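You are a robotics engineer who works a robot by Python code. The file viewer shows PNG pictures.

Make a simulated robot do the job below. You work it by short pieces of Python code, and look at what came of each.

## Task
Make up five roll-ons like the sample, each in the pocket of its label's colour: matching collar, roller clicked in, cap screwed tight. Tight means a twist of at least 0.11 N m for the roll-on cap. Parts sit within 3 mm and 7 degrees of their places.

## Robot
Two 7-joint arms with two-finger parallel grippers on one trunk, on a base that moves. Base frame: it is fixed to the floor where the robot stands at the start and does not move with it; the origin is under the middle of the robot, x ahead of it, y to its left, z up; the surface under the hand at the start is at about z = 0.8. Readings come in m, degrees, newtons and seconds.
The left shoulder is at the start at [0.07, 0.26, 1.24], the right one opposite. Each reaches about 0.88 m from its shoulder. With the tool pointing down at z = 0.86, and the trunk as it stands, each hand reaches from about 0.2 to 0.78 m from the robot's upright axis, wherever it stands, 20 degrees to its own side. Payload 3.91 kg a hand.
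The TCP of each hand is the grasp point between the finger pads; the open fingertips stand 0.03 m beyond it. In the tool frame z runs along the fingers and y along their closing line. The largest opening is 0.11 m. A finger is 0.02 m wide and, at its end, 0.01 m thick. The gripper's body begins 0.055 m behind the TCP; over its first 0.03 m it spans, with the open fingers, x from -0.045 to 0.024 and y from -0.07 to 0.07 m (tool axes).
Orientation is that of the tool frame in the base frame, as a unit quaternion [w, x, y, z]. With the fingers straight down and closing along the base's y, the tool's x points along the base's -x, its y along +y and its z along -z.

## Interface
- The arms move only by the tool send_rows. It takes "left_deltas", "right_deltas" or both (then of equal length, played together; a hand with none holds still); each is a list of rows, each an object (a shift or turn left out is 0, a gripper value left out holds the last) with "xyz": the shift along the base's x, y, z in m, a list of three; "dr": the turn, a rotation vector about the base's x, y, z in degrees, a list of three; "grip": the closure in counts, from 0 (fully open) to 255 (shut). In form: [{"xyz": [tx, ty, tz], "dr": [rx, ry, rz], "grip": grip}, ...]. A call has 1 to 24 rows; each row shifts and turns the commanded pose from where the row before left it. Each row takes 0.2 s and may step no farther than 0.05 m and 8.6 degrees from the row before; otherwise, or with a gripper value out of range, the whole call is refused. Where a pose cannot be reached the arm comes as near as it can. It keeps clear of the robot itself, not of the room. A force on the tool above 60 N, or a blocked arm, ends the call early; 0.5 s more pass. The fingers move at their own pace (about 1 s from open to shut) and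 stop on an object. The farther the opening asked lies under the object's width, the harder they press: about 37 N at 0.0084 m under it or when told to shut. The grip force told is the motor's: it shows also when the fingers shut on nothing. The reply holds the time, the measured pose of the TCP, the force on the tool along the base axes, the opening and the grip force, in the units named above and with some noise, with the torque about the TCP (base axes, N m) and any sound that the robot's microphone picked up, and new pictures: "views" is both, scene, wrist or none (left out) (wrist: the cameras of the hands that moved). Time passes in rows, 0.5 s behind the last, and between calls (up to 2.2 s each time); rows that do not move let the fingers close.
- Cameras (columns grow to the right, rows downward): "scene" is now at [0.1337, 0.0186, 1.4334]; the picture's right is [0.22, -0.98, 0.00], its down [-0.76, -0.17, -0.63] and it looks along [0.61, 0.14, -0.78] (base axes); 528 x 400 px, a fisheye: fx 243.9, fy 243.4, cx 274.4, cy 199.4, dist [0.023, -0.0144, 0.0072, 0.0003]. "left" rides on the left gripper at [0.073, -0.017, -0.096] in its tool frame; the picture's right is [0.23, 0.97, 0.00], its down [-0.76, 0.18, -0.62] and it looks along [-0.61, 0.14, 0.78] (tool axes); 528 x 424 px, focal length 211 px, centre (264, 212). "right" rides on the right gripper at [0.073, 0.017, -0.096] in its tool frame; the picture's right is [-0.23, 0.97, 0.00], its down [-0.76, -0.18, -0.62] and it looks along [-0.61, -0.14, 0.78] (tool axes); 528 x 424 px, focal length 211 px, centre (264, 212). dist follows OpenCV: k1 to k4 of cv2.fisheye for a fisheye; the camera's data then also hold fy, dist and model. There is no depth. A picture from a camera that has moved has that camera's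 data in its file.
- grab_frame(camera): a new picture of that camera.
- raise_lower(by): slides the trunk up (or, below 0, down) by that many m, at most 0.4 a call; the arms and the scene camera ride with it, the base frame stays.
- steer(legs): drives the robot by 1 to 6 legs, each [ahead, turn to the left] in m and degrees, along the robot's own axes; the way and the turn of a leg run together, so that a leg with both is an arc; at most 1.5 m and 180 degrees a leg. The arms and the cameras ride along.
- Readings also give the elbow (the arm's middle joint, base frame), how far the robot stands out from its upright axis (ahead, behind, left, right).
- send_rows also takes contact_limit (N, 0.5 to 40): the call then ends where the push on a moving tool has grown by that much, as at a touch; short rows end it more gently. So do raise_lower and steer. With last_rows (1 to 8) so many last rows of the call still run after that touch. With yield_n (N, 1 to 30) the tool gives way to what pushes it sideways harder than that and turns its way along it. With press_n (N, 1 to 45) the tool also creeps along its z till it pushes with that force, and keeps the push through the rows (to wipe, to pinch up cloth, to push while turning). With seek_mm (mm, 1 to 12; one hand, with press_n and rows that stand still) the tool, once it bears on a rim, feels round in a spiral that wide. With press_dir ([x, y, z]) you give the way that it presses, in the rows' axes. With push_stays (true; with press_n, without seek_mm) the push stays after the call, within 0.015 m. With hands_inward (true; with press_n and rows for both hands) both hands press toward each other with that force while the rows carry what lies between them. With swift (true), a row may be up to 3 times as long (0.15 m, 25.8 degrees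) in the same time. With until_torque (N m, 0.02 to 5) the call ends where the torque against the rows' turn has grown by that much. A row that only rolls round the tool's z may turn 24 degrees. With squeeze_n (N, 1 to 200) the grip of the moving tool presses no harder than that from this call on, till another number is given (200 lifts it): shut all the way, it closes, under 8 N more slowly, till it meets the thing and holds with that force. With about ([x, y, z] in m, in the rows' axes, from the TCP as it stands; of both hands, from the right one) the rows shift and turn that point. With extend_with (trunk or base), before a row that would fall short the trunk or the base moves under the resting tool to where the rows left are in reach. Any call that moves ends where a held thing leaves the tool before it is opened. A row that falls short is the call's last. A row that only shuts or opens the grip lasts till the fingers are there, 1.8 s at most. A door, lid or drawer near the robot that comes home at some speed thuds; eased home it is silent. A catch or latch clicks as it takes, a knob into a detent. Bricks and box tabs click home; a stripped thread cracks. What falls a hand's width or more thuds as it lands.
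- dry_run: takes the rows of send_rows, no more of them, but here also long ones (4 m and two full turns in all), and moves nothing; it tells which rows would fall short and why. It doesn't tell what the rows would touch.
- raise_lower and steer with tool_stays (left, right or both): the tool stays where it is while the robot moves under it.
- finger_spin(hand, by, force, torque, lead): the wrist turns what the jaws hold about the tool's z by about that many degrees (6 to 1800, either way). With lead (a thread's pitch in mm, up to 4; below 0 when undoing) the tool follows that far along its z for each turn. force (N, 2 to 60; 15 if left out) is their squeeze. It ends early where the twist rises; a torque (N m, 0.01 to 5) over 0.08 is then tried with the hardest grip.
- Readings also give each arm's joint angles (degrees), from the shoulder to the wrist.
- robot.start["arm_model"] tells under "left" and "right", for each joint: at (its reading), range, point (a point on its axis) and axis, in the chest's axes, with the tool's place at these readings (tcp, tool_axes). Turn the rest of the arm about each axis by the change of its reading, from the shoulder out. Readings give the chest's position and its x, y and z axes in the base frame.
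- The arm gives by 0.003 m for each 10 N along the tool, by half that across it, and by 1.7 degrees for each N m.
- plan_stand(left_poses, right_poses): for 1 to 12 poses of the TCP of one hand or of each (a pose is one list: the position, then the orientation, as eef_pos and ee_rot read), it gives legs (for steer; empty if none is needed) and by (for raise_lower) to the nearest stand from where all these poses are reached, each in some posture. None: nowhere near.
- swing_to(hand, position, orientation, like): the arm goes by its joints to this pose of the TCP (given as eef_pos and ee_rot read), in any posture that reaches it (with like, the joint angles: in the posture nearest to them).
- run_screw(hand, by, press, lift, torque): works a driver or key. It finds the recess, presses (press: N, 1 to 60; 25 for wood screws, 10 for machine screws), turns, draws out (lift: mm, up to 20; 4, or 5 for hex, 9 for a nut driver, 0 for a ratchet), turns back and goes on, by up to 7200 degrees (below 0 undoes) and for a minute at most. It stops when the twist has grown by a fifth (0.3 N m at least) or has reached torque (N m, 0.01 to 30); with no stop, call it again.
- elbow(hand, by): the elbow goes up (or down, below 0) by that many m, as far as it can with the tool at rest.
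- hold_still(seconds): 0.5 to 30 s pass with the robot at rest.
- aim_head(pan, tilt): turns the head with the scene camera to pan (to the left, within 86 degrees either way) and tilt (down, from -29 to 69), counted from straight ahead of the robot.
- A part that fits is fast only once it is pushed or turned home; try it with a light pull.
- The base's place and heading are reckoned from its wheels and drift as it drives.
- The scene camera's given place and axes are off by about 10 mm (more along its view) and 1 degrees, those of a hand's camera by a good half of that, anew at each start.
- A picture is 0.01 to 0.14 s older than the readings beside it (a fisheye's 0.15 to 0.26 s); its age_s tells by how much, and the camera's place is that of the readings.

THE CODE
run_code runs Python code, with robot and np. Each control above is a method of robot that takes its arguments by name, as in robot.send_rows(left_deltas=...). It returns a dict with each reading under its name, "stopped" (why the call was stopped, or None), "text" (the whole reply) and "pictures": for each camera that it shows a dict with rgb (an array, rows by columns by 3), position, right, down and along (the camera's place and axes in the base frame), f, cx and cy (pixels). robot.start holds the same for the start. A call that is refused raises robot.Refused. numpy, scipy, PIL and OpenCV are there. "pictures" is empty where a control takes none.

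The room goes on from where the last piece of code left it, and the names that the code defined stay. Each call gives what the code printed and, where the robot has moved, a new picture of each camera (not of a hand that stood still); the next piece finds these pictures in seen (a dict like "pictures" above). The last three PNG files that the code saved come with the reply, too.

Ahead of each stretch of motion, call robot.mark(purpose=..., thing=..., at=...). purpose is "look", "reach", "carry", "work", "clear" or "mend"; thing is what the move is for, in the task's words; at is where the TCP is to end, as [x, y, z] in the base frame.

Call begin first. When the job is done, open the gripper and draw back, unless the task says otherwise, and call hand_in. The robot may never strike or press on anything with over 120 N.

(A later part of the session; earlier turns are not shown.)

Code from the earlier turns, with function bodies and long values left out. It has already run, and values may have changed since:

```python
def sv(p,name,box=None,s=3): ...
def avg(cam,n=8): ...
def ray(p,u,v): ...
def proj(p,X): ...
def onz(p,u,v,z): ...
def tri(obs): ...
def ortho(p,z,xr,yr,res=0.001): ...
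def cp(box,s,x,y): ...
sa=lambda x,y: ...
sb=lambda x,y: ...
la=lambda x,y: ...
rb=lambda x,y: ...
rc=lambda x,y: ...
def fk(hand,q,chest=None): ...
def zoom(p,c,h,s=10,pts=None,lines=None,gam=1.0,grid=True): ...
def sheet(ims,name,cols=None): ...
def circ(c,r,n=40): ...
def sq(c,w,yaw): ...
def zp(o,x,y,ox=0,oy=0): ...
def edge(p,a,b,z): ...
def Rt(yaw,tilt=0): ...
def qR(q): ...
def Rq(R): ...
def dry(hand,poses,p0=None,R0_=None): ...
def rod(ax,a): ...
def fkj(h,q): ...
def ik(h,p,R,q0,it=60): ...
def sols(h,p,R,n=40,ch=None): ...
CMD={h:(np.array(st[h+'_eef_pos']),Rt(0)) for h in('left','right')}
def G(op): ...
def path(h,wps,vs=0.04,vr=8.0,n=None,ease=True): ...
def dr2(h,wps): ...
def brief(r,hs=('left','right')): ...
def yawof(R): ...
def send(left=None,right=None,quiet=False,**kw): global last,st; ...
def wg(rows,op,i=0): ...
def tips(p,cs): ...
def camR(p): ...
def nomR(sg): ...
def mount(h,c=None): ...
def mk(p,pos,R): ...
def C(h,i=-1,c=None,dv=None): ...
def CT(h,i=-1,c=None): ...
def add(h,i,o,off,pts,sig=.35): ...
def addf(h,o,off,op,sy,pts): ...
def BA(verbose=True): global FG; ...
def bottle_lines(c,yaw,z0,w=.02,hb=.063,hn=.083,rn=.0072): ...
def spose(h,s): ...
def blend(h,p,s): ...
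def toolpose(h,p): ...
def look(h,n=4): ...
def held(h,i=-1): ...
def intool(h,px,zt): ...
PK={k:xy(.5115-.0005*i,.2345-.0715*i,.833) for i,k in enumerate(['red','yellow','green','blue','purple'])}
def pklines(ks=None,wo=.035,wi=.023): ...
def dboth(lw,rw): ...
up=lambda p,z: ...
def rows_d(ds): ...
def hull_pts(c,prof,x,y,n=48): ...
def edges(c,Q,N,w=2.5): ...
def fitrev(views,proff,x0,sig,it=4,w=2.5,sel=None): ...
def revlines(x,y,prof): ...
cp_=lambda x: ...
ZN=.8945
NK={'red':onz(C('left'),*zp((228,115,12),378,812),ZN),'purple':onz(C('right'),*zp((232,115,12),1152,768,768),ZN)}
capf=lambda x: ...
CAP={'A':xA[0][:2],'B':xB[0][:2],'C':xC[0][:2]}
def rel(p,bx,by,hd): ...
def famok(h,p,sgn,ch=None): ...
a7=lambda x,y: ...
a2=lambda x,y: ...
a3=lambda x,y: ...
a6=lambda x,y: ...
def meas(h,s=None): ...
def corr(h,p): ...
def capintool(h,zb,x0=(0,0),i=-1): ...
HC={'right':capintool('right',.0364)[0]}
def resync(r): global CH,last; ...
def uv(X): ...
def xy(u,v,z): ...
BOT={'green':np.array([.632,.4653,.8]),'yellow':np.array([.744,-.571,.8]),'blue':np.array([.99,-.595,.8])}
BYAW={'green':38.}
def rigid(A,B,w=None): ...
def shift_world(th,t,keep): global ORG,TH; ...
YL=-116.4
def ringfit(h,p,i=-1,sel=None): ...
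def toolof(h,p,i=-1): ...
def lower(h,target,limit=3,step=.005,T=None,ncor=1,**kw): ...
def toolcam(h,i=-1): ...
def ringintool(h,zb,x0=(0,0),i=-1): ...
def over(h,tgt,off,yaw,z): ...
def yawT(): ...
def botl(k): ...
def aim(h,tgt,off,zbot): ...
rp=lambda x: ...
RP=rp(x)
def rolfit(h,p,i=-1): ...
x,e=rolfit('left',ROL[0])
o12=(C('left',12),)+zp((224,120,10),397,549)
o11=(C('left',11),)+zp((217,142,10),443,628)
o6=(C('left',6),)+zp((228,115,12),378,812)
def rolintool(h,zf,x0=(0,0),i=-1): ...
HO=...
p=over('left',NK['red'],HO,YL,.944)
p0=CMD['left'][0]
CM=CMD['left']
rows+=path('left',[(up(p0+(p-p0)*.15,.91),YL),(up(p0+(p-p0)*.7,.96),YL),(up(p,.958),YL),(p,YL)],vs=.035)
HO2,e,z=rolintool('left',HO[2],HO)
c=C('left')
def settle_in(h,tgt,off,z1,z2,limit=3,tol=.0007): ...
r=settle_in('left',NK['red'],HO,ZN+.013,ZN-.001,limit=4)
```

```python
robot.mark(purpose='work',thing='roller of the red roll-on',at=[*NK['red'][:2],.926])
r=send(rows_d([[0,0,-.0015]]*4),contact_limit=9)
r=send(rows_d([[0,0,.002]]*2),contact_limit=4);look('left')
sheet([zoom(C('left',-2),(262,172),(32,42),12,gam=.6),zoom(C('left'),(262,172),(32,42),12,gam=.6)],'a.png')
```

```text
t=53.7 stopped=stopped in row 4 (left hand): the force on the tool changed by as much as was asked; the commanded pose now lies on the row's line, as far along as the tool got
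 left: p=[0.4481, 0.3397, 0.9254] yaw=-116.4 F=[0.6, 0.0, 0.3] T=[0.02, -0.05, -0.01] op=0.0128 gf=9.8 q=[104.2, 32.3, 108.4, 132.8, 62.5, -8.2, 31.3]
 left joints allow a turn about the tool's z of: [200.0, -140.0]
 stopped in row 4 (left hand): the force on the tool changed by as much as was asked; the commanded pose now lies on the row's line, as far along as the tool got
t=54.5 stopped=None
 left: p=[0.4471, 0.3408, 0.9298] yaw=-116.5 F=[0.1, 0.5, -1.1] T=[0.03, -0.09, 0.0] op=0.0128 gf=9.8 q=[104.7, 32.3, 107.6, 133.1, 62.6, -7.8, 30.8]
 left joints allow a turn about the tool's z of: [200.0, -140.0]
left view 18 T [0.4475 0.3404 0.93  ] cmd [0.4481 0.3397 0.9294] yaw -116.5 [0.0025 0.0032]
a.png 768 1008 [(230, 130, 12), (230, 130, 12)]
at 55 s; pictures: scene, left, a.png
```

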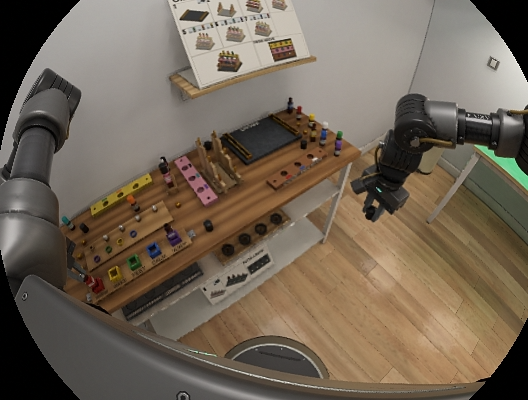

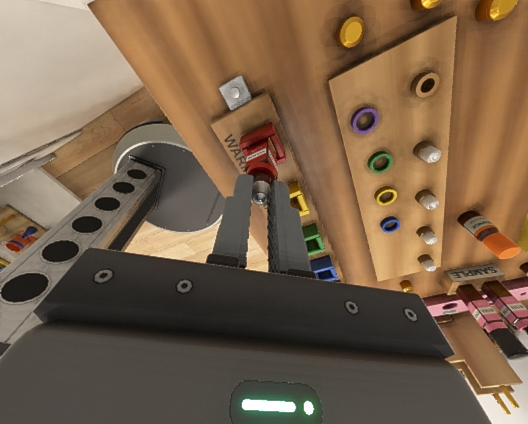

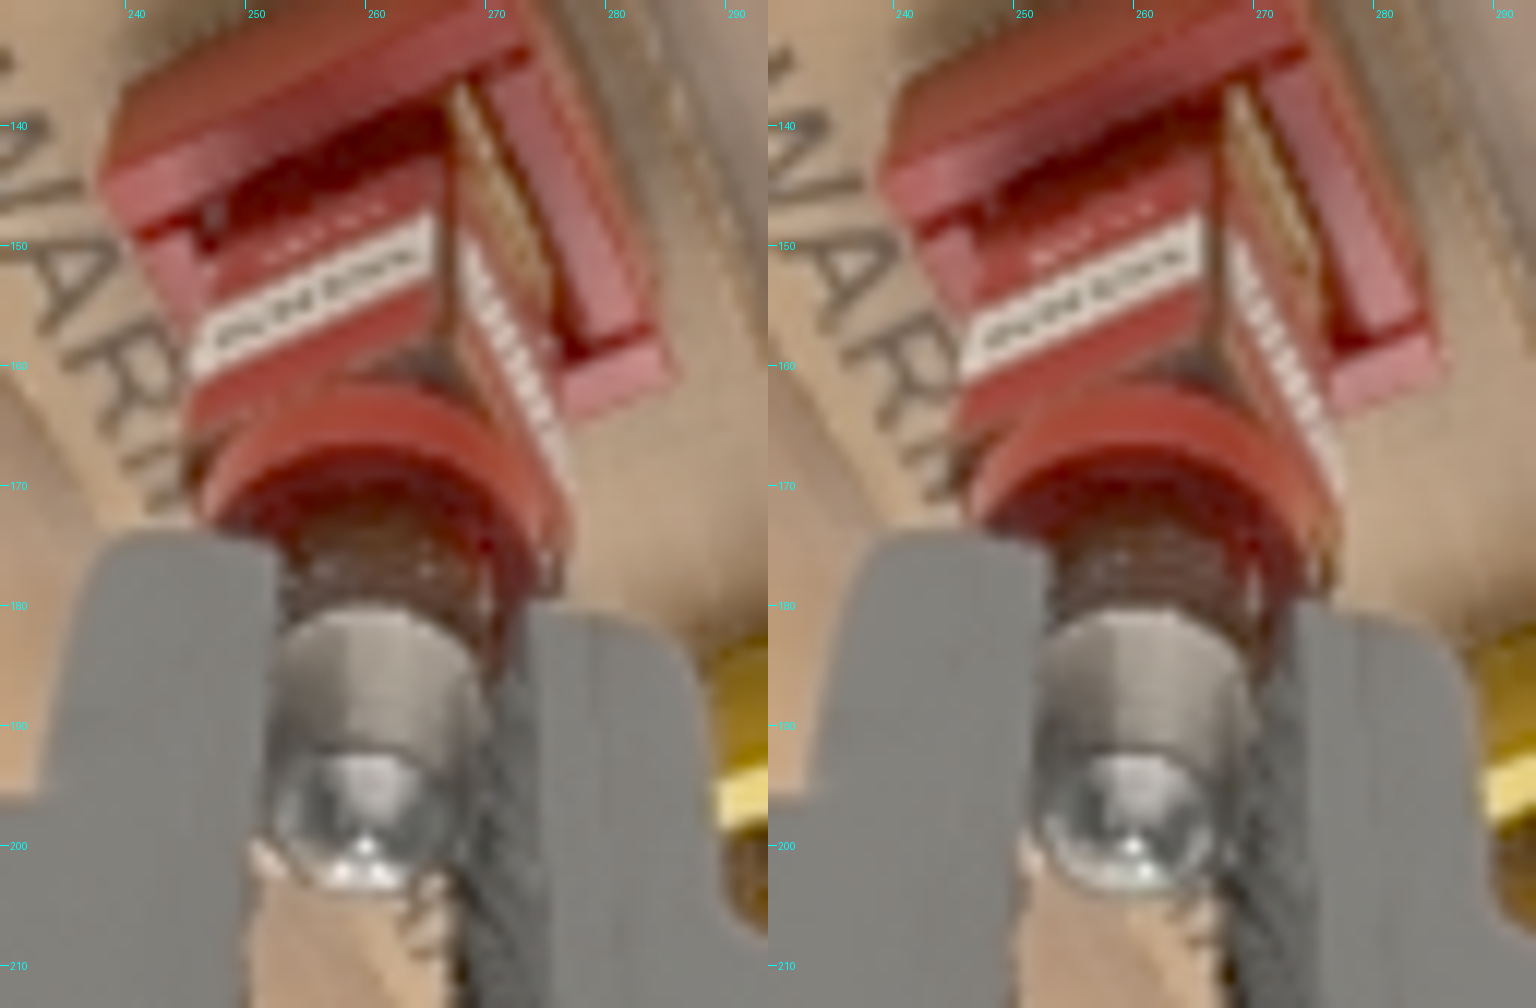

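```python
send(rows_d([[.0005,-.0006,-.002],[0,0,-.002]]),contact_limit=4)
robot.mark(purpose='clear',thing='roller of the red roll-on',at=[*NK['red'][:2],.96])
p0=CMD['left'][0]
send([{'grip':G(.030)}]+path('left',[(up(p0,.96),YL)],vs=.035));look('left')
rpb=[(r,z-.8167+.8935) for r,z in RP]
def rolonb(h,k,i=-1):
    x,e=fitrev([C(h,i)],lambda x:rpb,NK[k][:2],[.003,.003],it=5,w=3);return x,e,zoom(C(h,i),up(x,.89),(38,48),10,gam=.7,lines=revlines(*x[:2],rpb))
x,e,z1=rolonb('left','red');print(x,e,NK['red'])
robot.mark(purpose='reach',thing='cap for the red roll-on',at=[*CAP['A'],.838])
send(wg(path('left',[(up(p0[:2]*.3+CAP['A']*.7,.945),-70),(up(CAP['A'],.905),-50),(up(CAP['A'],.872),-50)],vs=.04),.04,1));look('left')
def capfit(h,p,i=-1): return fitrev([C(h,i)],capf,[p[0],p[1],.0124,.8,.83],[.004,.004,1e-5,1e-5,1e-5],it=6,w=4)
xa,e=capfit('left',CAP['A']);print(xa,e,toolof('left',up(xa,.8)))
sheet([z1,zoom(C('left'),(262,168),(38,48),10,gam=.7,lines=revlines(*xa[:2],capf(xa)))],'a.png')
```

```text
t=55.3 stopped=None
 left: p=[0.4498, 0.3383, 0.9264] yaw=-116.5 F=[-0.5, 1.0, 0.0] T=[0.03, 0.07, 0.01] op=0.0128 gf=10.1 q=[104.2, 31.9, 108.3, 132.7, 62.4, -8.0, 31.7]
 left joints allow a turn about the tool's z of: [200.0, -140.0]
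t=56.6 stopped=None
 left: p=[0.4499, 0.3374, 0.9602] yaw=-116.6 F=[0.5, -1.1, -0.4] T=[-0.01, -0.01, 0.0] op=0.0299 gf=0.0 q=[108.9, 30.1, 101.7, 135.1, 63.5, -2.8, 29.5]
 left joints allow a turn about the tool's z of: [200.0, -140.0]
left view 19 T [0.449  0.3375 0.9605] cmd [0.4486 0.3391 0.96  ] yaw -116.5 [-0.0018 -0.0012]
[0.4498 0.3389] 0.18041000665427182 [0.4487 0.3389 0.8945]
t=59.4 stopped=None
 left: p=[0.6982, 0.3934, 0.8727] yaw=-49.7 F=[0.5, -1.0, -0.7] T=[-0.02, 0.0, 0.01] op=0.0398 gf=0.0 q=[100.8, 46.2, 129.0, 67.0, 48.0, 23.9, 139.4]
 left joints allow a turn about the tool's z of: [330.0, -50.0]
left view 20 T [0.6986 0.3939 0.8732] cmd [0.698  0.3948 0.872 ] yaw -49.8 [-0.0038 -0.0027]
[0.698  0.3939 0.0124 0.8    0.83  ] 0.11026929384265219 [ 0.0003 -0.0001  0.0732]
a.png 760 960 [(224, 114, 10), (224, 120, 10)]
at 59 s; pictures: scene, left, a.png
```

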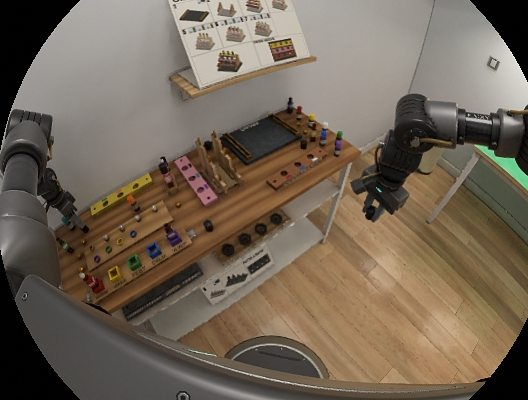

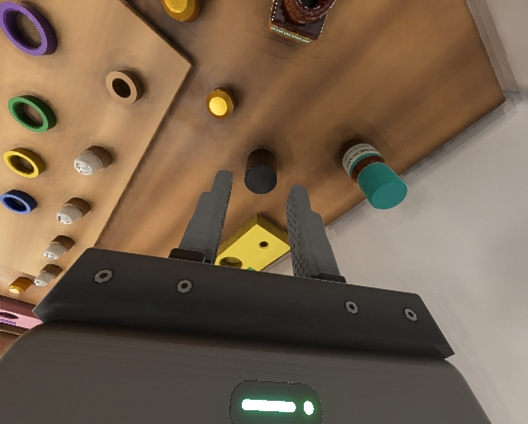

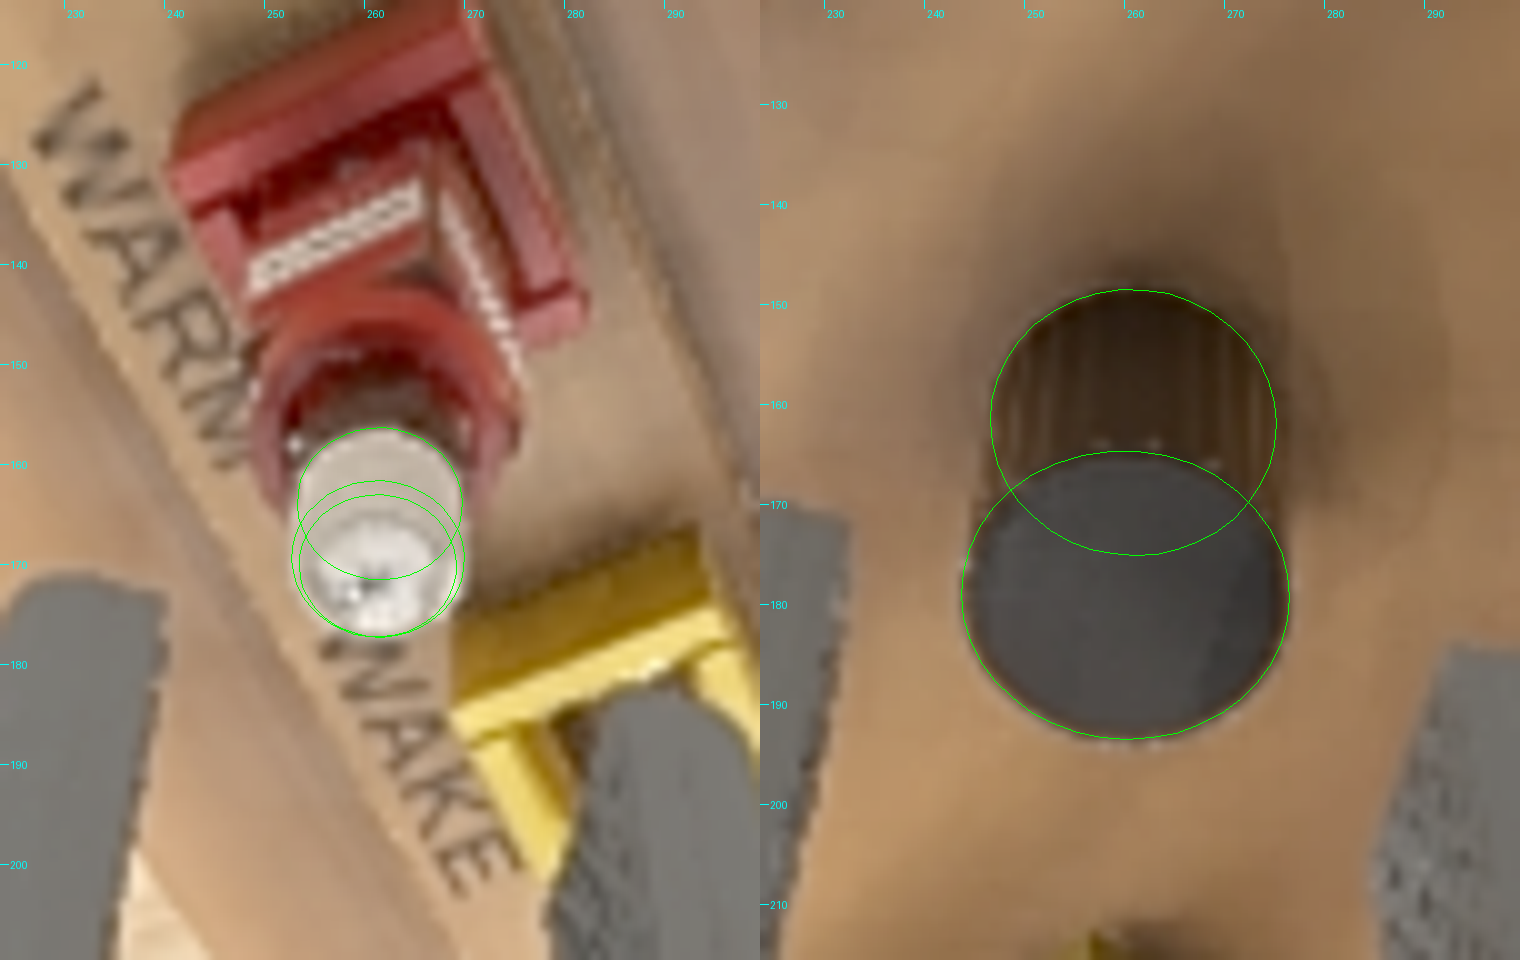

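```python
NK['red']=up(x,ZN)
def grabcap(h,xa,z=.838):
    r=lower(h,up(xa,z));look(h);c=C(h)
    x,e=fitrev([c],capf,[*xa[:2],.0124,.8,.83],[.003,.003,1e-5,1e-5,1e-5]);off=toolof(h,up(x,.8));print('before',off,e)
    if r['stopped'] or np.abs(off[:2]).max()>.003: return None
    send(**{h:[{'grip':255}]},squeeze_n=10);look(h)
    a,e,zz=capintool(h,C(h)['T'][2]-.8,off);print('held',a,e);sheet([zz],'a.png');HC[h]=a;return a
grabcap('left',xa)
```

```text
t=61.4 stopped=None
 left: p=[0.699, 0.3941, 0.8367] yaw=-49.9 F=[0.2, -0.1, 0.9] T=[0.0, 0.01, 0.02] op=0.0398 gf=0.0 q=[94.7, 47.7, 134.8, 63.2, 46.2, 22.9, 140.2]
 left joints allow a turn about the tool's z of: [340.0, -40.0]
left view 21 T [0.6986 0.3941 0.8375] cmd [0.6974 0.3947 0.8368] yaw -49.9 [-0.0046 -0.0021]
before [0.0007 0.0001 0.0375] 0.22029886627499273
t=63.2 stopped=None
 left: p=[0.6975, 0.3944, 0.8378] yaw=-50.0 F=[-0.6, 0.5, 0.4] T=[0.01, 0.02, -0.03] op=0.0244 gf=9.1 q=[94.9, 47.4, 134.5, 63.7, 46.0, 22.6, 140.1]
 left_mean force: [0.07, -0.04, 0.37]
 right_mean force: [-0.07, -0.05, -0.12]
 left joints allow a turn about the tool's z of: [340.0, -40.0]
left view 22 T [0.6976 0.394  0.8385] cmd [0.6974 0.3947 0.8368] yaw -49.9 [-0.0032  0.0022]
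held [ 0.     -0.      0.0385] 0.3097012245633592
a.png 720 720 [(219, 150, 8)]
at 63 s; pictures: scene, left, a.png
```

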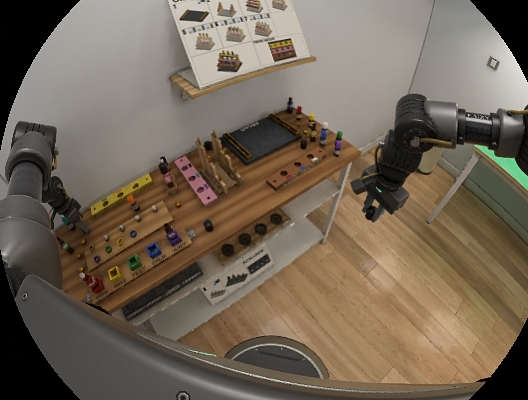

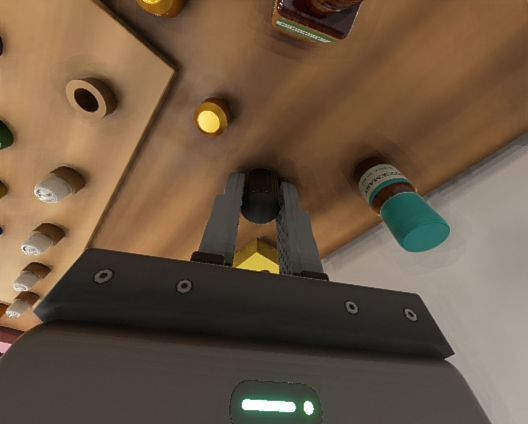

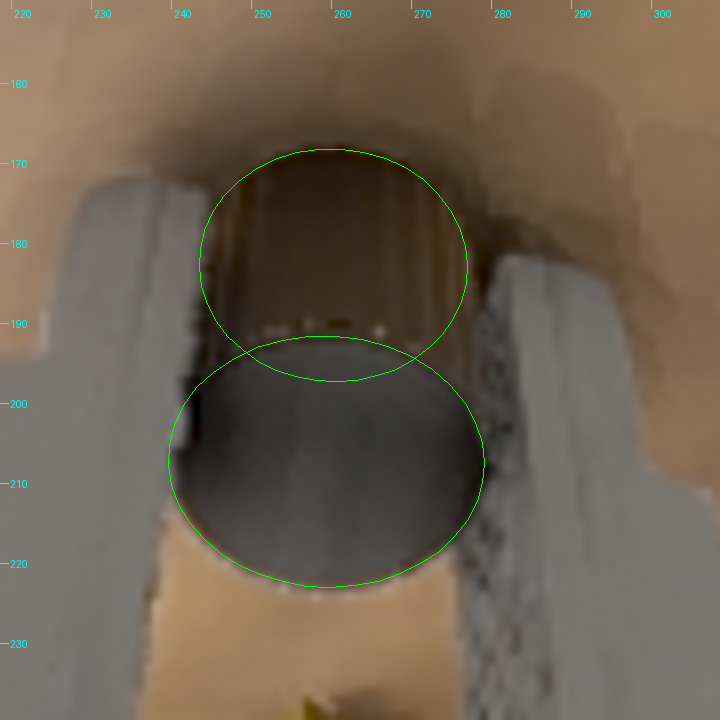

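```python
robot.mark(purpose='carry',thing='cap for the red roll-on',at=[*NK['red'][:2],.925])
YC=10
p=over('left',NK['red'],HC['left'],YC,.953);p0=CMD['left'][0]
send(path('left',[(up(p0,.885),-50),(up(p0+(p-p0)*.35,.95),-30),(up(p0+(p-p0)*.9,.972),5),(up(p,.968),YC),(p,YC)],vs=.04));look('left')
a,e,zz=capintool('left',HC['left'][2],HC['left']);print(a,e,toolof('left',NK['red']))
c=C('left');sheet([zoom(c,(262,170),(36,48),12,gam=.6,lines=botl('red')+[circ(up(NK['red'],.882),.0114)]+revlines(*NK['red'][:2],rpb))],'a.png')
```

```text
t=65.9 stopped=None
 left: p=[0.4476, 0.3382, 0.9534] yaw=10.2 F=[1.1, -0.8, -0.6] T=[0.01, 0.03, 0.01] op=0.0244 gf=9.1 q=[121.5, 33.9, 108.7, 134.6, 45.7, -4.2, 156.8]
 left joints allow a turn about the tool's z of: [320.0, -10.0]
left view 23 T [0.448  0.3383 0.9538] cmd [0.4498 0.339  0.953 ] yaw 10.2 [-0.0043 -0.001 ]
[-0.     -0.      0.0385] 0.12216709509586526 [-0.0022  0.0004  0.0593]
a.png 864 1152 [(226, 122, 12)]
at 66 s; pictures: scene, left, a.png
```

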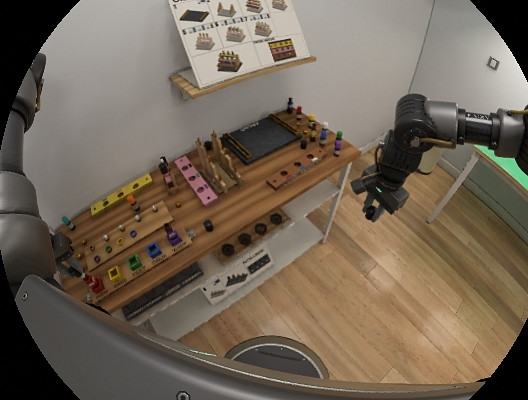

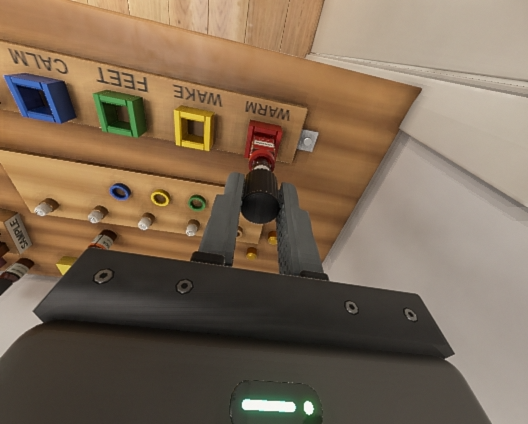

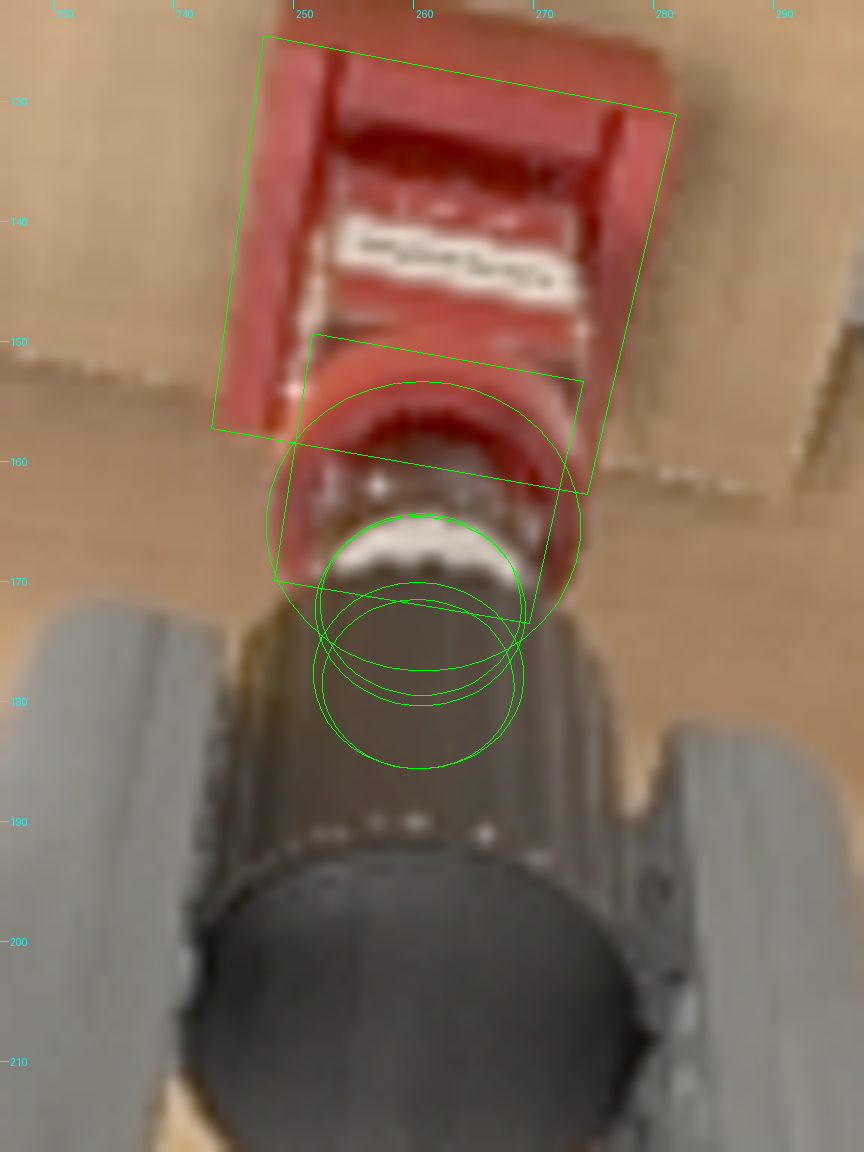

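```python
r=lower('left',aim('left',NK['red'],HC['left'],.881),limit=3,step=.004);look('left')
print('cap bottom',C('left')['T'][2]-HC['left'][2],(aim('left',NK['red'],HC['left'],.881)-C('left')['T'])*1e3)
a,e,zz=capintool('left',HC['left'][2],HC['left']);print(a,e)
c=C('left');sheet([zoom(c,(262,180),(36,48),12,gam=.6)],'a.png')
```

```text
t=68.3 stopped=stopped in row 9 (left hand): the force on the tool changed by as much as was asked; the commanded pose now lies on the row's line, as far along as the tool got
 left: p=[0.4516, 0.338, 0.9279] yaw=10.2 F=[-0.2, 0.7, 0.2] T=[0.01, 0.02, 0.05] op=0.0244 gf=8.6 q=[117.4, 36.1, 113.7, 132.1, 45.2, -7.2, 158.7]
 left joints allow a turn about the tool's z of: [330.0, -10.0]
 stopped in row 9 (left hand): the force on the tool changed by as much as was asked; the commanded pose now lies on the row's line, as far along as the tool got
left view 24 T [0.4517 0.3391 0.9273] cmd [0.4516 0.338  0.9279] yaw 10.1 [-0.0042 -0.0012]
cap bottom 0.8888180823457532 [-1.729  -0.084  -7.8185]
[0.0002 0.     0.0385] 0.5896128842482591
a.png 864 1152 [(226, 132, 12)]
at 68 s; pictures: scene, left, a.png
```

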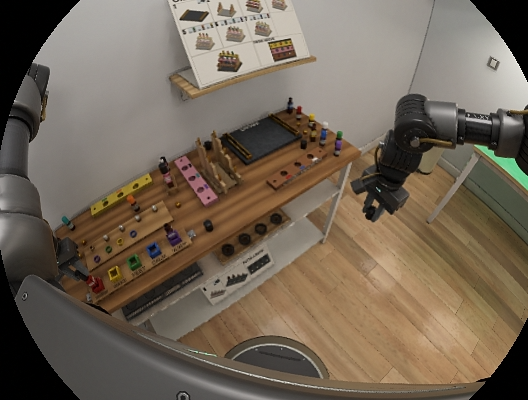

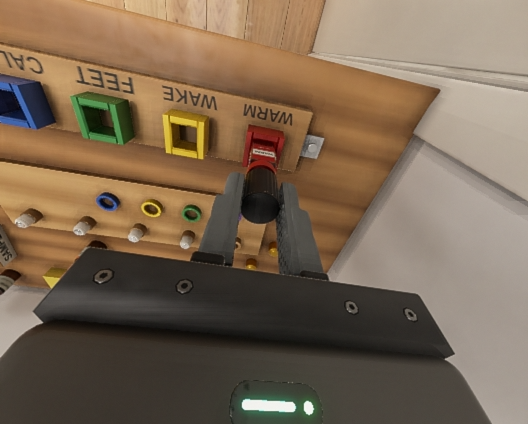

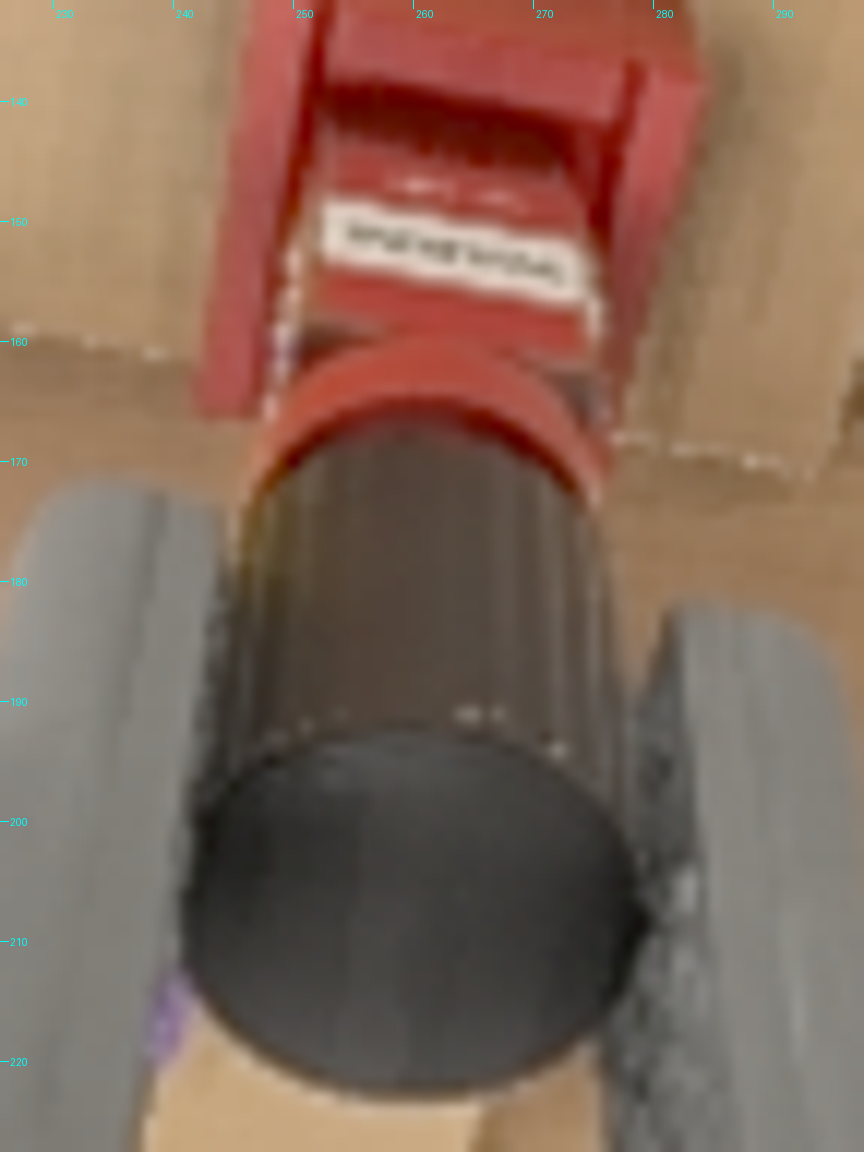

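```python
robot.mark(purpose='work',thing='cap of the red roll-on',at=[*NK['red'][:2],.924])
rows=[{'xyz':[-.0014,0,0]},{}]+[{'dr':[0,0,-15]}]*12
r=send(rows,press_n=3,until_torque=.08);look('left');print('cap bottom',C('left')['T'][2]-HC['left'][2],(aim('left',NK['red'],HC['left'],.881)-C('left')['T'])*1e3)
a,e,zz=capintool('left',HC['left'][2],HC['left']);print(a,e)
c=C('left');sheet([zoom(c,(262,180),(36,48),12,gam=.6)],'a.png')
```

```text
t=71.6 stopped=None
 left: p=[0.4502, 0.3385, 0.9255] yaw=-170.0 F=[0.3, 0.9, -0.1] T=[-0.01, 0.02, -0.01] op=0.0244 gf=8.4 q=[114.2, 35.3, 112.8, 132.5, 49.0, -8.1, -21.7]
 left joints allow a turn about the tool's z of: [150.0, -190.0]
left view 25 T [0.4495 0.3392 0.9256] cmd [0.4502 0.3385 0.9255] yaw -169.9 [-0.0005  0.0034]
cap bottom 0.8871619703421892 [ 0.3038 -0.4292 -6.1623]
[ 0.     -0.0001  0.0385] 0.5625642234217809
a.png 864 1152 [(226, 132, 12)]
at 72 s; pictures: scene, left, a.png
```

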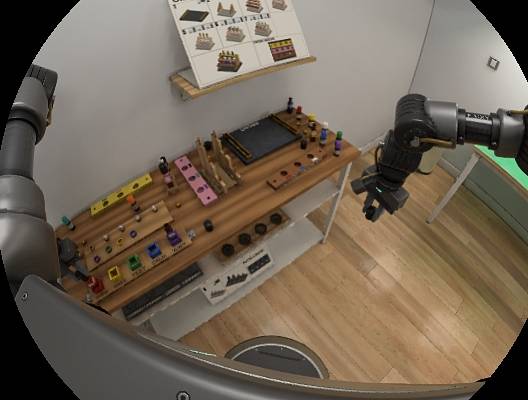

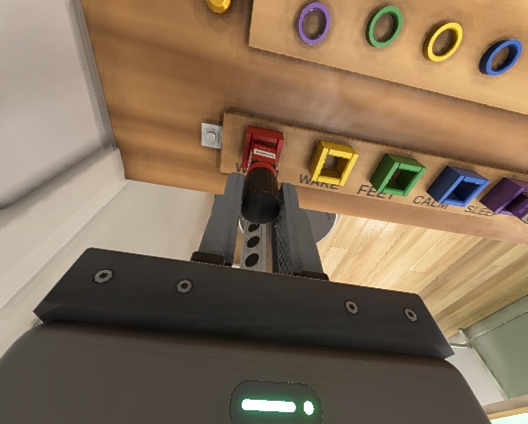

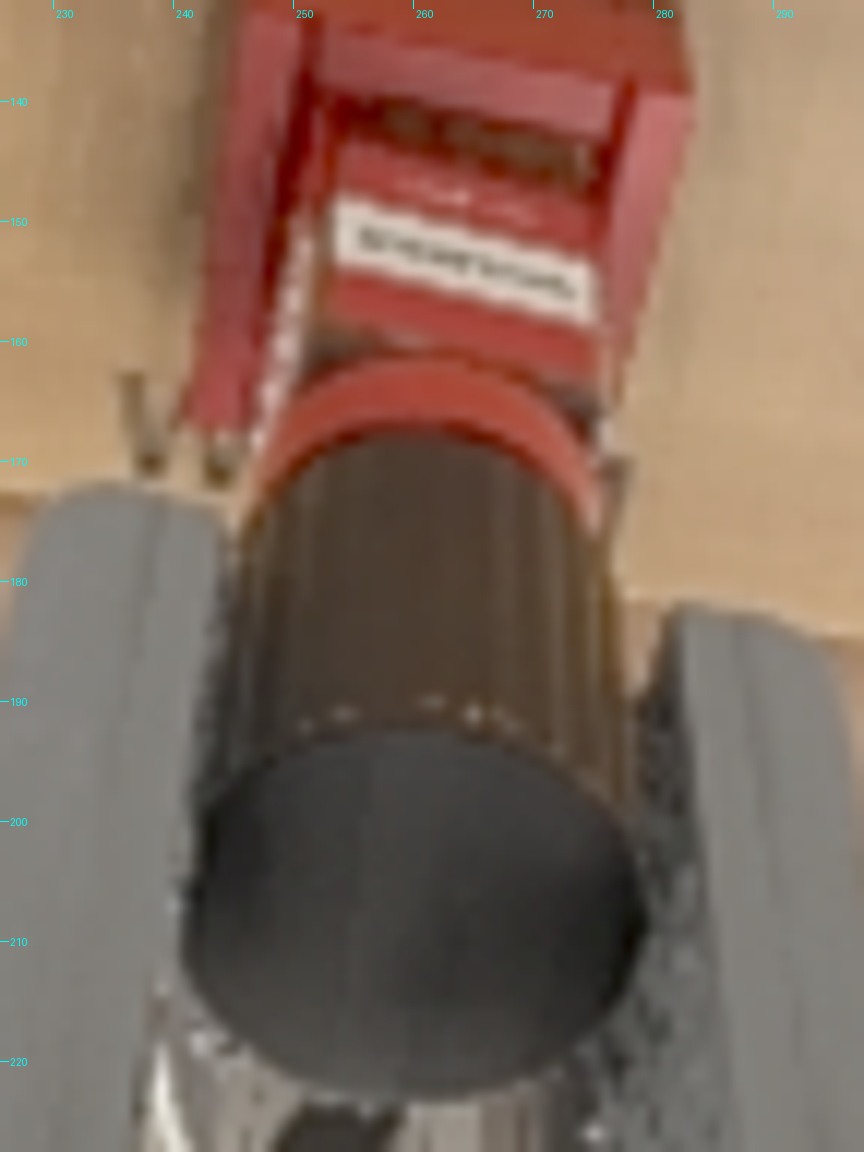

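```python
def capstat(h,k):
    look(h);print('cap bottom %.4f'%(C(h)['T'][2]-HC[h][2]),(aim(h,NK[k],HC[h],.881)-C(h)['T'])[:2]*1e3)
    sheet([zoom(C(h),(262,180),(36,48),10,gam=.6)],'a.png')
r=send([{'dr':[0,0,-10]}]*14+[{'dr':[0,0,-5]}],press_n=3,until_torque=.14,squeeze_n=20);capstat('left','red')
```

```text
t=75.0 stopped=None
 left: p=[0.4503, 0.3395, 0.9243] yaw=45.0 F=[-0.7, 0.8, 0.3] T=[0.03, 0.05, 0.04] op=0.0242 gf=17.5 q=[112.0, 34.8, 112.1, 132.5, 51.8, -8.4, -166.9]
 left joints allow a turn about the tool's z of: [0.0, -330.0]
left view 26 T [0.45   0.34   0.9243] cmd [0.4503 0.3395 0.9243] yaw 45.0 [0.0022 0.0027]
cap bottom 0.8858 [-0.2502 -1.145 ]
a.png 720 960 [(226, 132, 10)]
at 75 s; pictures: scene, left, a.png
```

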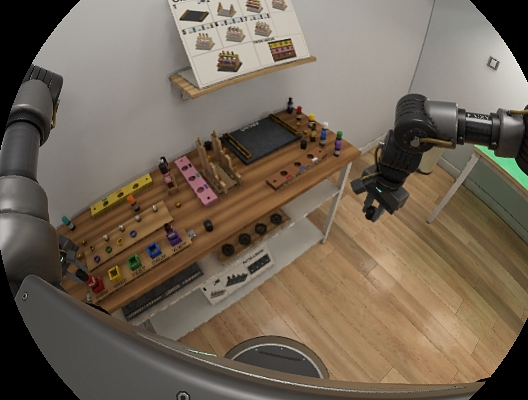

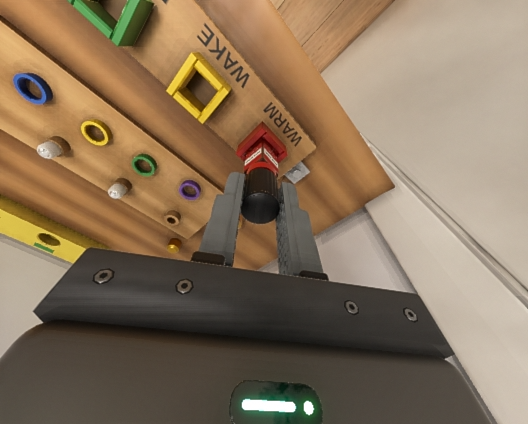

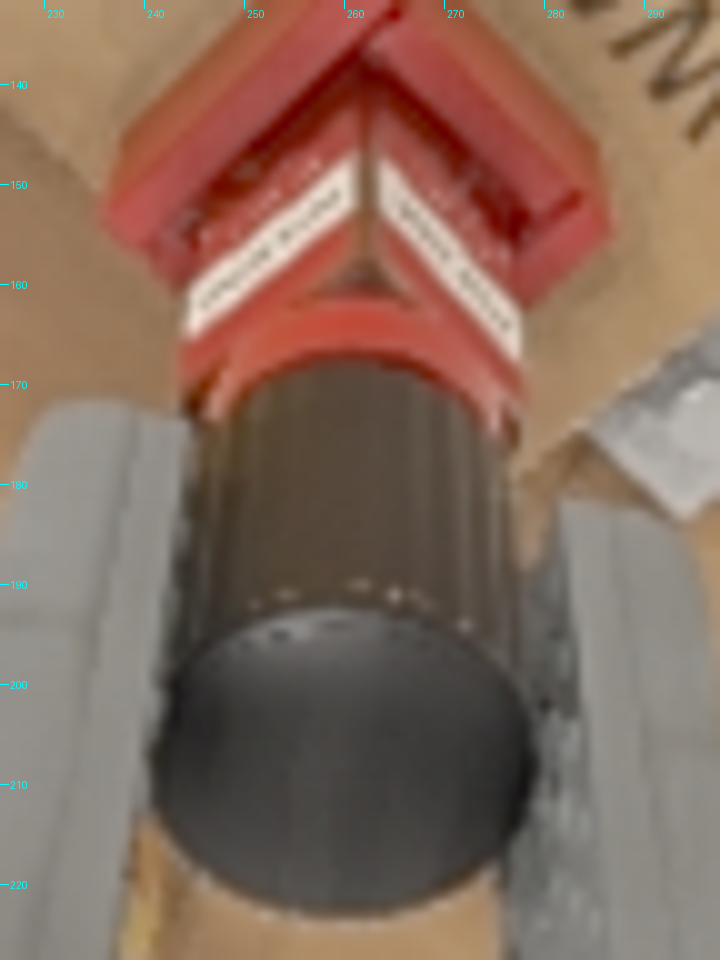

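```python
def regrip(h,back,dxy=(0,0),op=.033):
    n=int(np.ceil(back/23.9))
    rows=[{'grip':G(op)}]+[{'dr':[0,0,back/n]}]*n+[{'xyz':[float(dxy[0]),float(dxy[1]),0]},{'grip':255}]
    return send(**{h:rows},squeeze_n=20)
regrip('left',238,(0,-.0006))
r=send([{'dr':[0,0,-10]}]*23+[{'dr':[0,0,-7]}],press_n=3,until_torque=.14);capstat('left','red')
```

```text
t=79.1 stopped=None
 left: p=[0.4506, 0.339, 0.9239] yaw=-77.1 F=[-0.7, 0.5, 0.4] T=[-0.01, 0.04, -0.01] op=0.0239 gf=17.0 q=[112.1, 35.0, 112.5, 132.1, 51.5, -8.1, 71.3]
 left joints allow a turn about the tool's z of: [240.0, -100.0]
t=84.4 stopped=None
 left: p=[0.4498, 0.3395, 0.9214] yaw=45.7 F=[-0.7, 0.6, 3.6] T=[0.01, 0.02, 0.03] op=0.0239 gf=18.5 q=[108.0, 33.8, 111.5, 132.0, 55.9, -8.8, -165.6]
 left joints allow a turn about the tool's z of: [0.0, -330.0]
left view 27 T [0.4504 0.3399 0.9213] cmd [0.4498 0.3395 0.9214] yaw 45.8 [0.0005 0.0062]
cap bottom 0.8828 [-0.6008 -1.11  ]
a.png 720 960 [(226, 132, 10)]
at 84 s; pictures: scene, a.png
```

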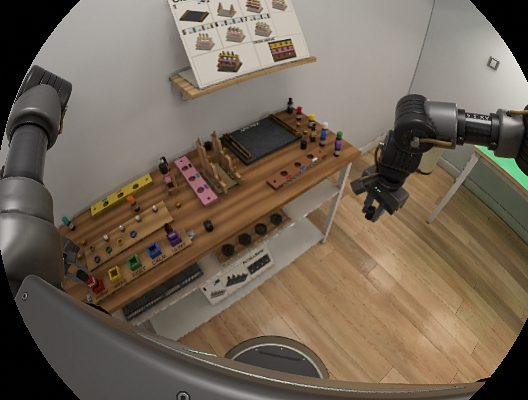

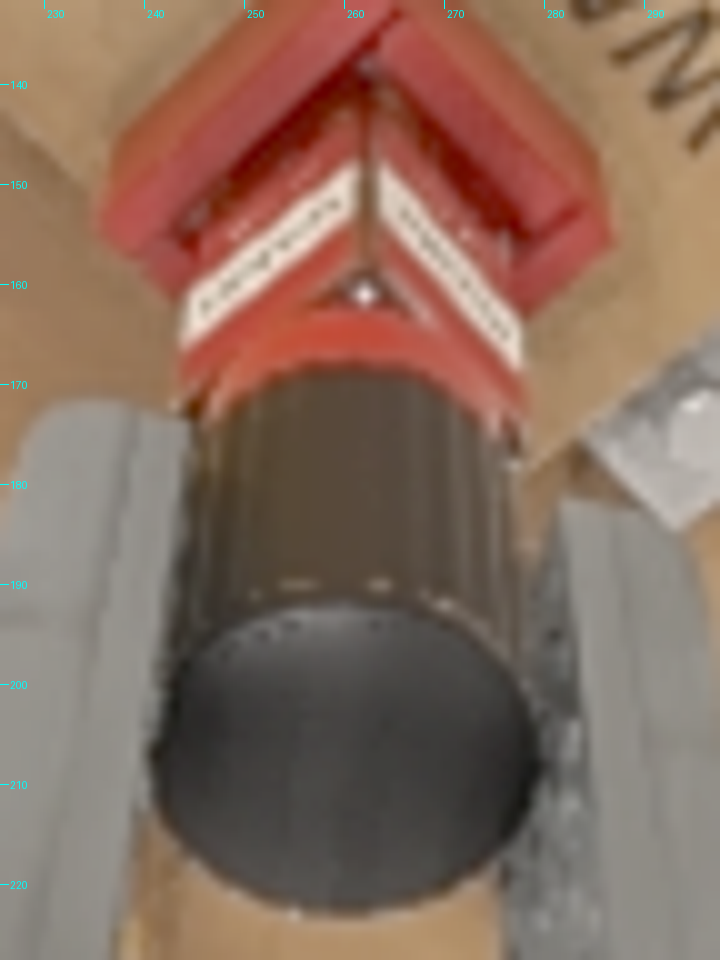

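```python
regrip('left',190,(0,-.0004))
r=send([{'dr':[0,0,-8]}]*23+[{'dr':[0,0,-6]}],press_n=3,until_torque=.14);capstat('left','red')
```

```text
t=88.4 stopped=None
 left: p=[0.451, 0.3391, 0.921] yaw=-123.8 F=[-1.2, 0.0, 0.3] T=[0.01, 0.06, 0.0] op=0.0237 gf=18.3 q=[108.6, 34.0, 111.4, 131.8, 55.7, -8.0, 24.9]
 left joints allow a turn about the tool's z of: [190.0, -140.0]
t=93.0 stopped=stopped in row 20 (left hand): the torque grew by the amount asked; the commanded pose is now the measured one
 left: p=[0.4506, 0.3383, 0.9206] yaw=84.2 F=[-0.9, -0.2, 0.6] T=[0.0, 0.06, 0.03] op=0.0238 gf=18.4 q=[105.9, 32.9, 110.9, 131.7, 58.3, -8.4, -126.6]
 left joints allow a turn about the tool's z of: [40.0, -290.0]
 stopped in row 20 (left hand): the torque grew by the amount asked; the commanded pose is now the measured one
left view 28 T [0.4505 0.339  0.9203] cmd [0.4506 0.3383 0.9206] yaw 84.2 [-0.0063  0.0051]
cap bottom 0.8818 [-0.4895 -0.2671]
a.png 720 960 [(226, 132, 10)]
at 93 s; pictures: scene, left, a.png
```

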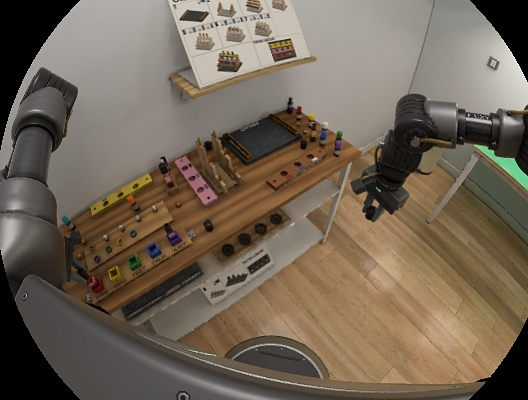

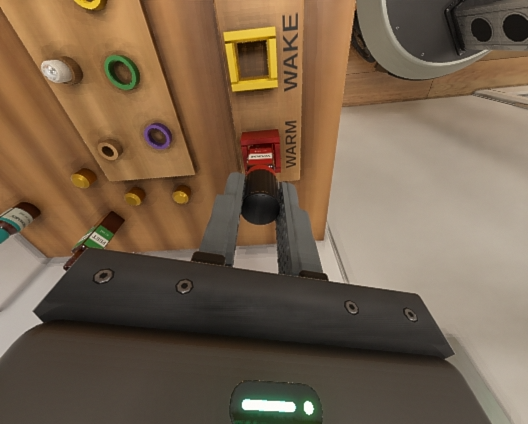

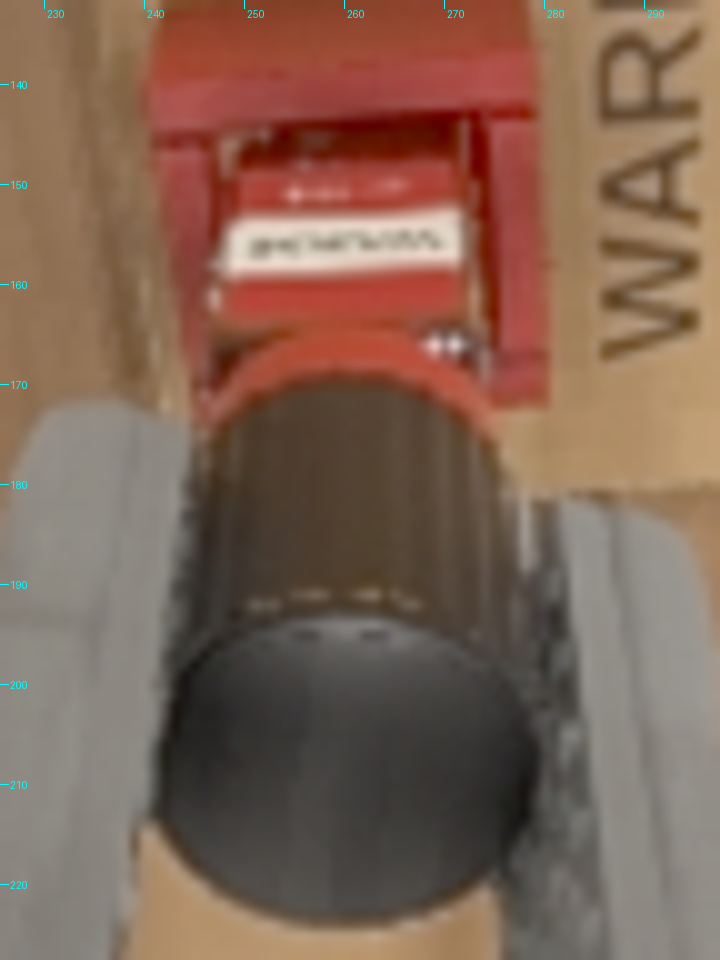

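```python
for i in range(3):
    r=send([{'dr':[0,0,-2.5]},{},{}]);tz=r['left_torque'][2]
    if tz>=.14:break
print(r['text'][:700])
```

```text
t=93.7 stopped=None
 left: p=[0.4505, 0.3387, 0.9206] yaw=82.1 F=[-0.6, 0.0, -0.2] T=[0.01, 0.0, 0.1] op=0.0238 gf=17.5 q=[105.9, 33.0, 110.9, 131.6, 58.4, -8.3, -128.7]
 left_mean force: [-0.36, 0.32, 0.45]
 right_mean force: [0.15, -0.42, -0.42]
 left joints allow a turn about the tool's z of: [40.0, -300.0]
t=94.4 stopped=None
 left: p=[0.4508, 0.3387, 0.9206] yaw=79.9 F=[-2.7, 1.0, 0.7] T=[0.0, 0.08, 0.2] op=0.0238 gf=18.4 q=[105.8, 32.8, 110.9, 131.5, 58.3, -8.0, -130.5]
 left_mean force: [-1.74, 1.1, 0.38]
 right_mean force: [0.25, -0.04, -0.02]
 left joints allow a turn about the tool's z of: [40.0, -300.0]
t: 94.4
left_eef_pos: [0.4508, 0.3387, 0.9206]
left_ee_rot: [-0.002, -0.642, 0.766, 0.004]
left_ft_force: [-2.7, 1.0, 0.7]
left_mean force: [-1.74, 1.1, 0.38]
left_torque: [0.0, 0.08, 0.2]
left_opening: 0.0238
left_grip_force: 18.4
left_joint angles: [105.8, 32.8, 110.9, 131.5, 58.3, -8.0, -130.5]
left_elbow: [0.5504, 0.1666, 1.3085]
right_eef_pos: [0.2809, -0.4354, 0.9583]
right_ee_rot: [0.003, 0.671, 0.742, -0.002]
right_ft_force: [-0.4, 0.7, 0.1]
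right_mean force: [0.25, -0.04, -0.02]
right_torque: [-0.02, 0.03, 0.04]
right_opening: 0.0239
right_grip_force: 7.3
right_joint angles: [104.3, 17.2, -117.6, 98.7, -65.2, 9.7, -144.3]
right_elbow: [0.0807, -0.5242, 1.3162]
left joints allow a tu
at 94 s; pictures: scene, left
```

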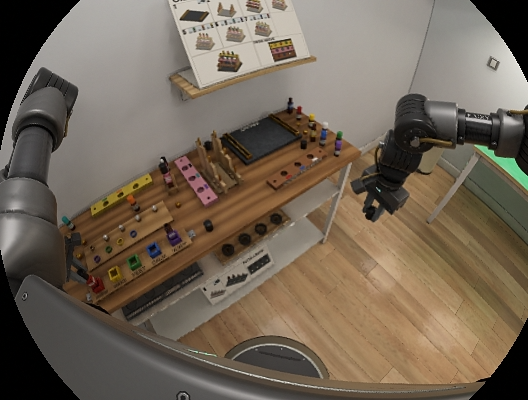

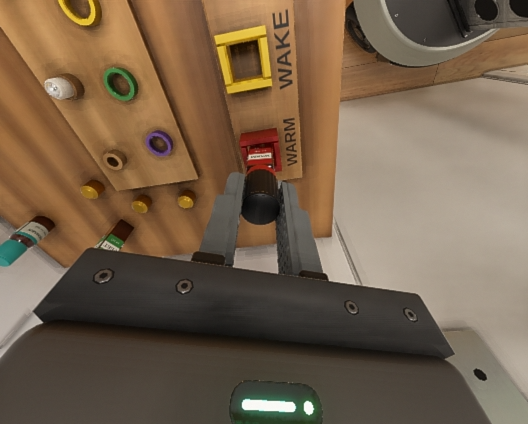

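```python
robot.mark(purpose='clear',thing='cap of the red roll-on',at=[*NK['red'][:2],.965])
p0=CMD['left'][0];gb=BOT['green'];print(gb,uv(gb),BYAW)
print(dr2('left',[(up(p0,.965),85),(up(gb,.95),128),(up(gb,.87),128),(up(gb,.96),128),(up(PK['green'],.96),102.7),(up(PK['green'],.88),102.7)]))
send([{'grip':G(.04)}]+path('left',[(up(p0,.965),83)],vs=.035));look('left');z1=zoom(C('left'),(262,168),(38,48),10,gam=.7)
robot.mark(purpose='reach',thing='green bottle',at=[*gb[:2],.87])
send(path('left',[(up(gb+(p0-gb)*.25,.96),124),(up(gb,.945),128.2),(up(gb,.928),128.2)],vs=.035));look('left')
sheet([z1,zoom(C('left'),(262,160),(38,48),10,gam=.6,lines=bottle_lines(gb,BYAW['green'],.8,.02,.0615,.0815))],'a.png')
```

```text
[0.6318 0.4651 0.8   ] [0.7177 0.3175] {'green': np.float64(38.166483453575)}
every row is in reach
t=96.0 stopped=None
 left: p=[0.4481, 0.3371, 0.9632] yaw=83.3 F=[0.7, -0.3, -0.2] T=[-0.01, 0.0, -0.01] op=0.0395 gf=0.1 q=[112.1, 30.4, 102.3, 135.4, 60.1, -2.5, -130.9]
 left joints allow a turn about the tool's z of: [40.0, -300.0]
left view 29 T [0.4481 0.3374 0.964 ] cmd [0.4506 0.3383 0.965 ] yaw 83.3 [-0.0002 -0.0022]
t=98.2 stopped=None
 left: p=[0.6304, 0.4644, 0.9258] yaw=128.3 F=[0.5, 0.1, 0.4] T=[-0.01, 0.0, 0.04] op=0.0395 gf=0.1 q=[111.4, 49.2, 113.0, 79.4, 53.2, 20.5, -55.3]
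 left joints allow a turn about the tool's z of: [130.0, -270.0]
left view 30 T [0.6304 0.4659 0.926 ] cmd [0.6318 0.4651 0.928 ] yaw 128.3 [-0.0023 -0.0018]
a.png 760 960 [(224, 120, 10), (224, 112, 10)]
at 98 s; pictures: scene, left, a.png
```

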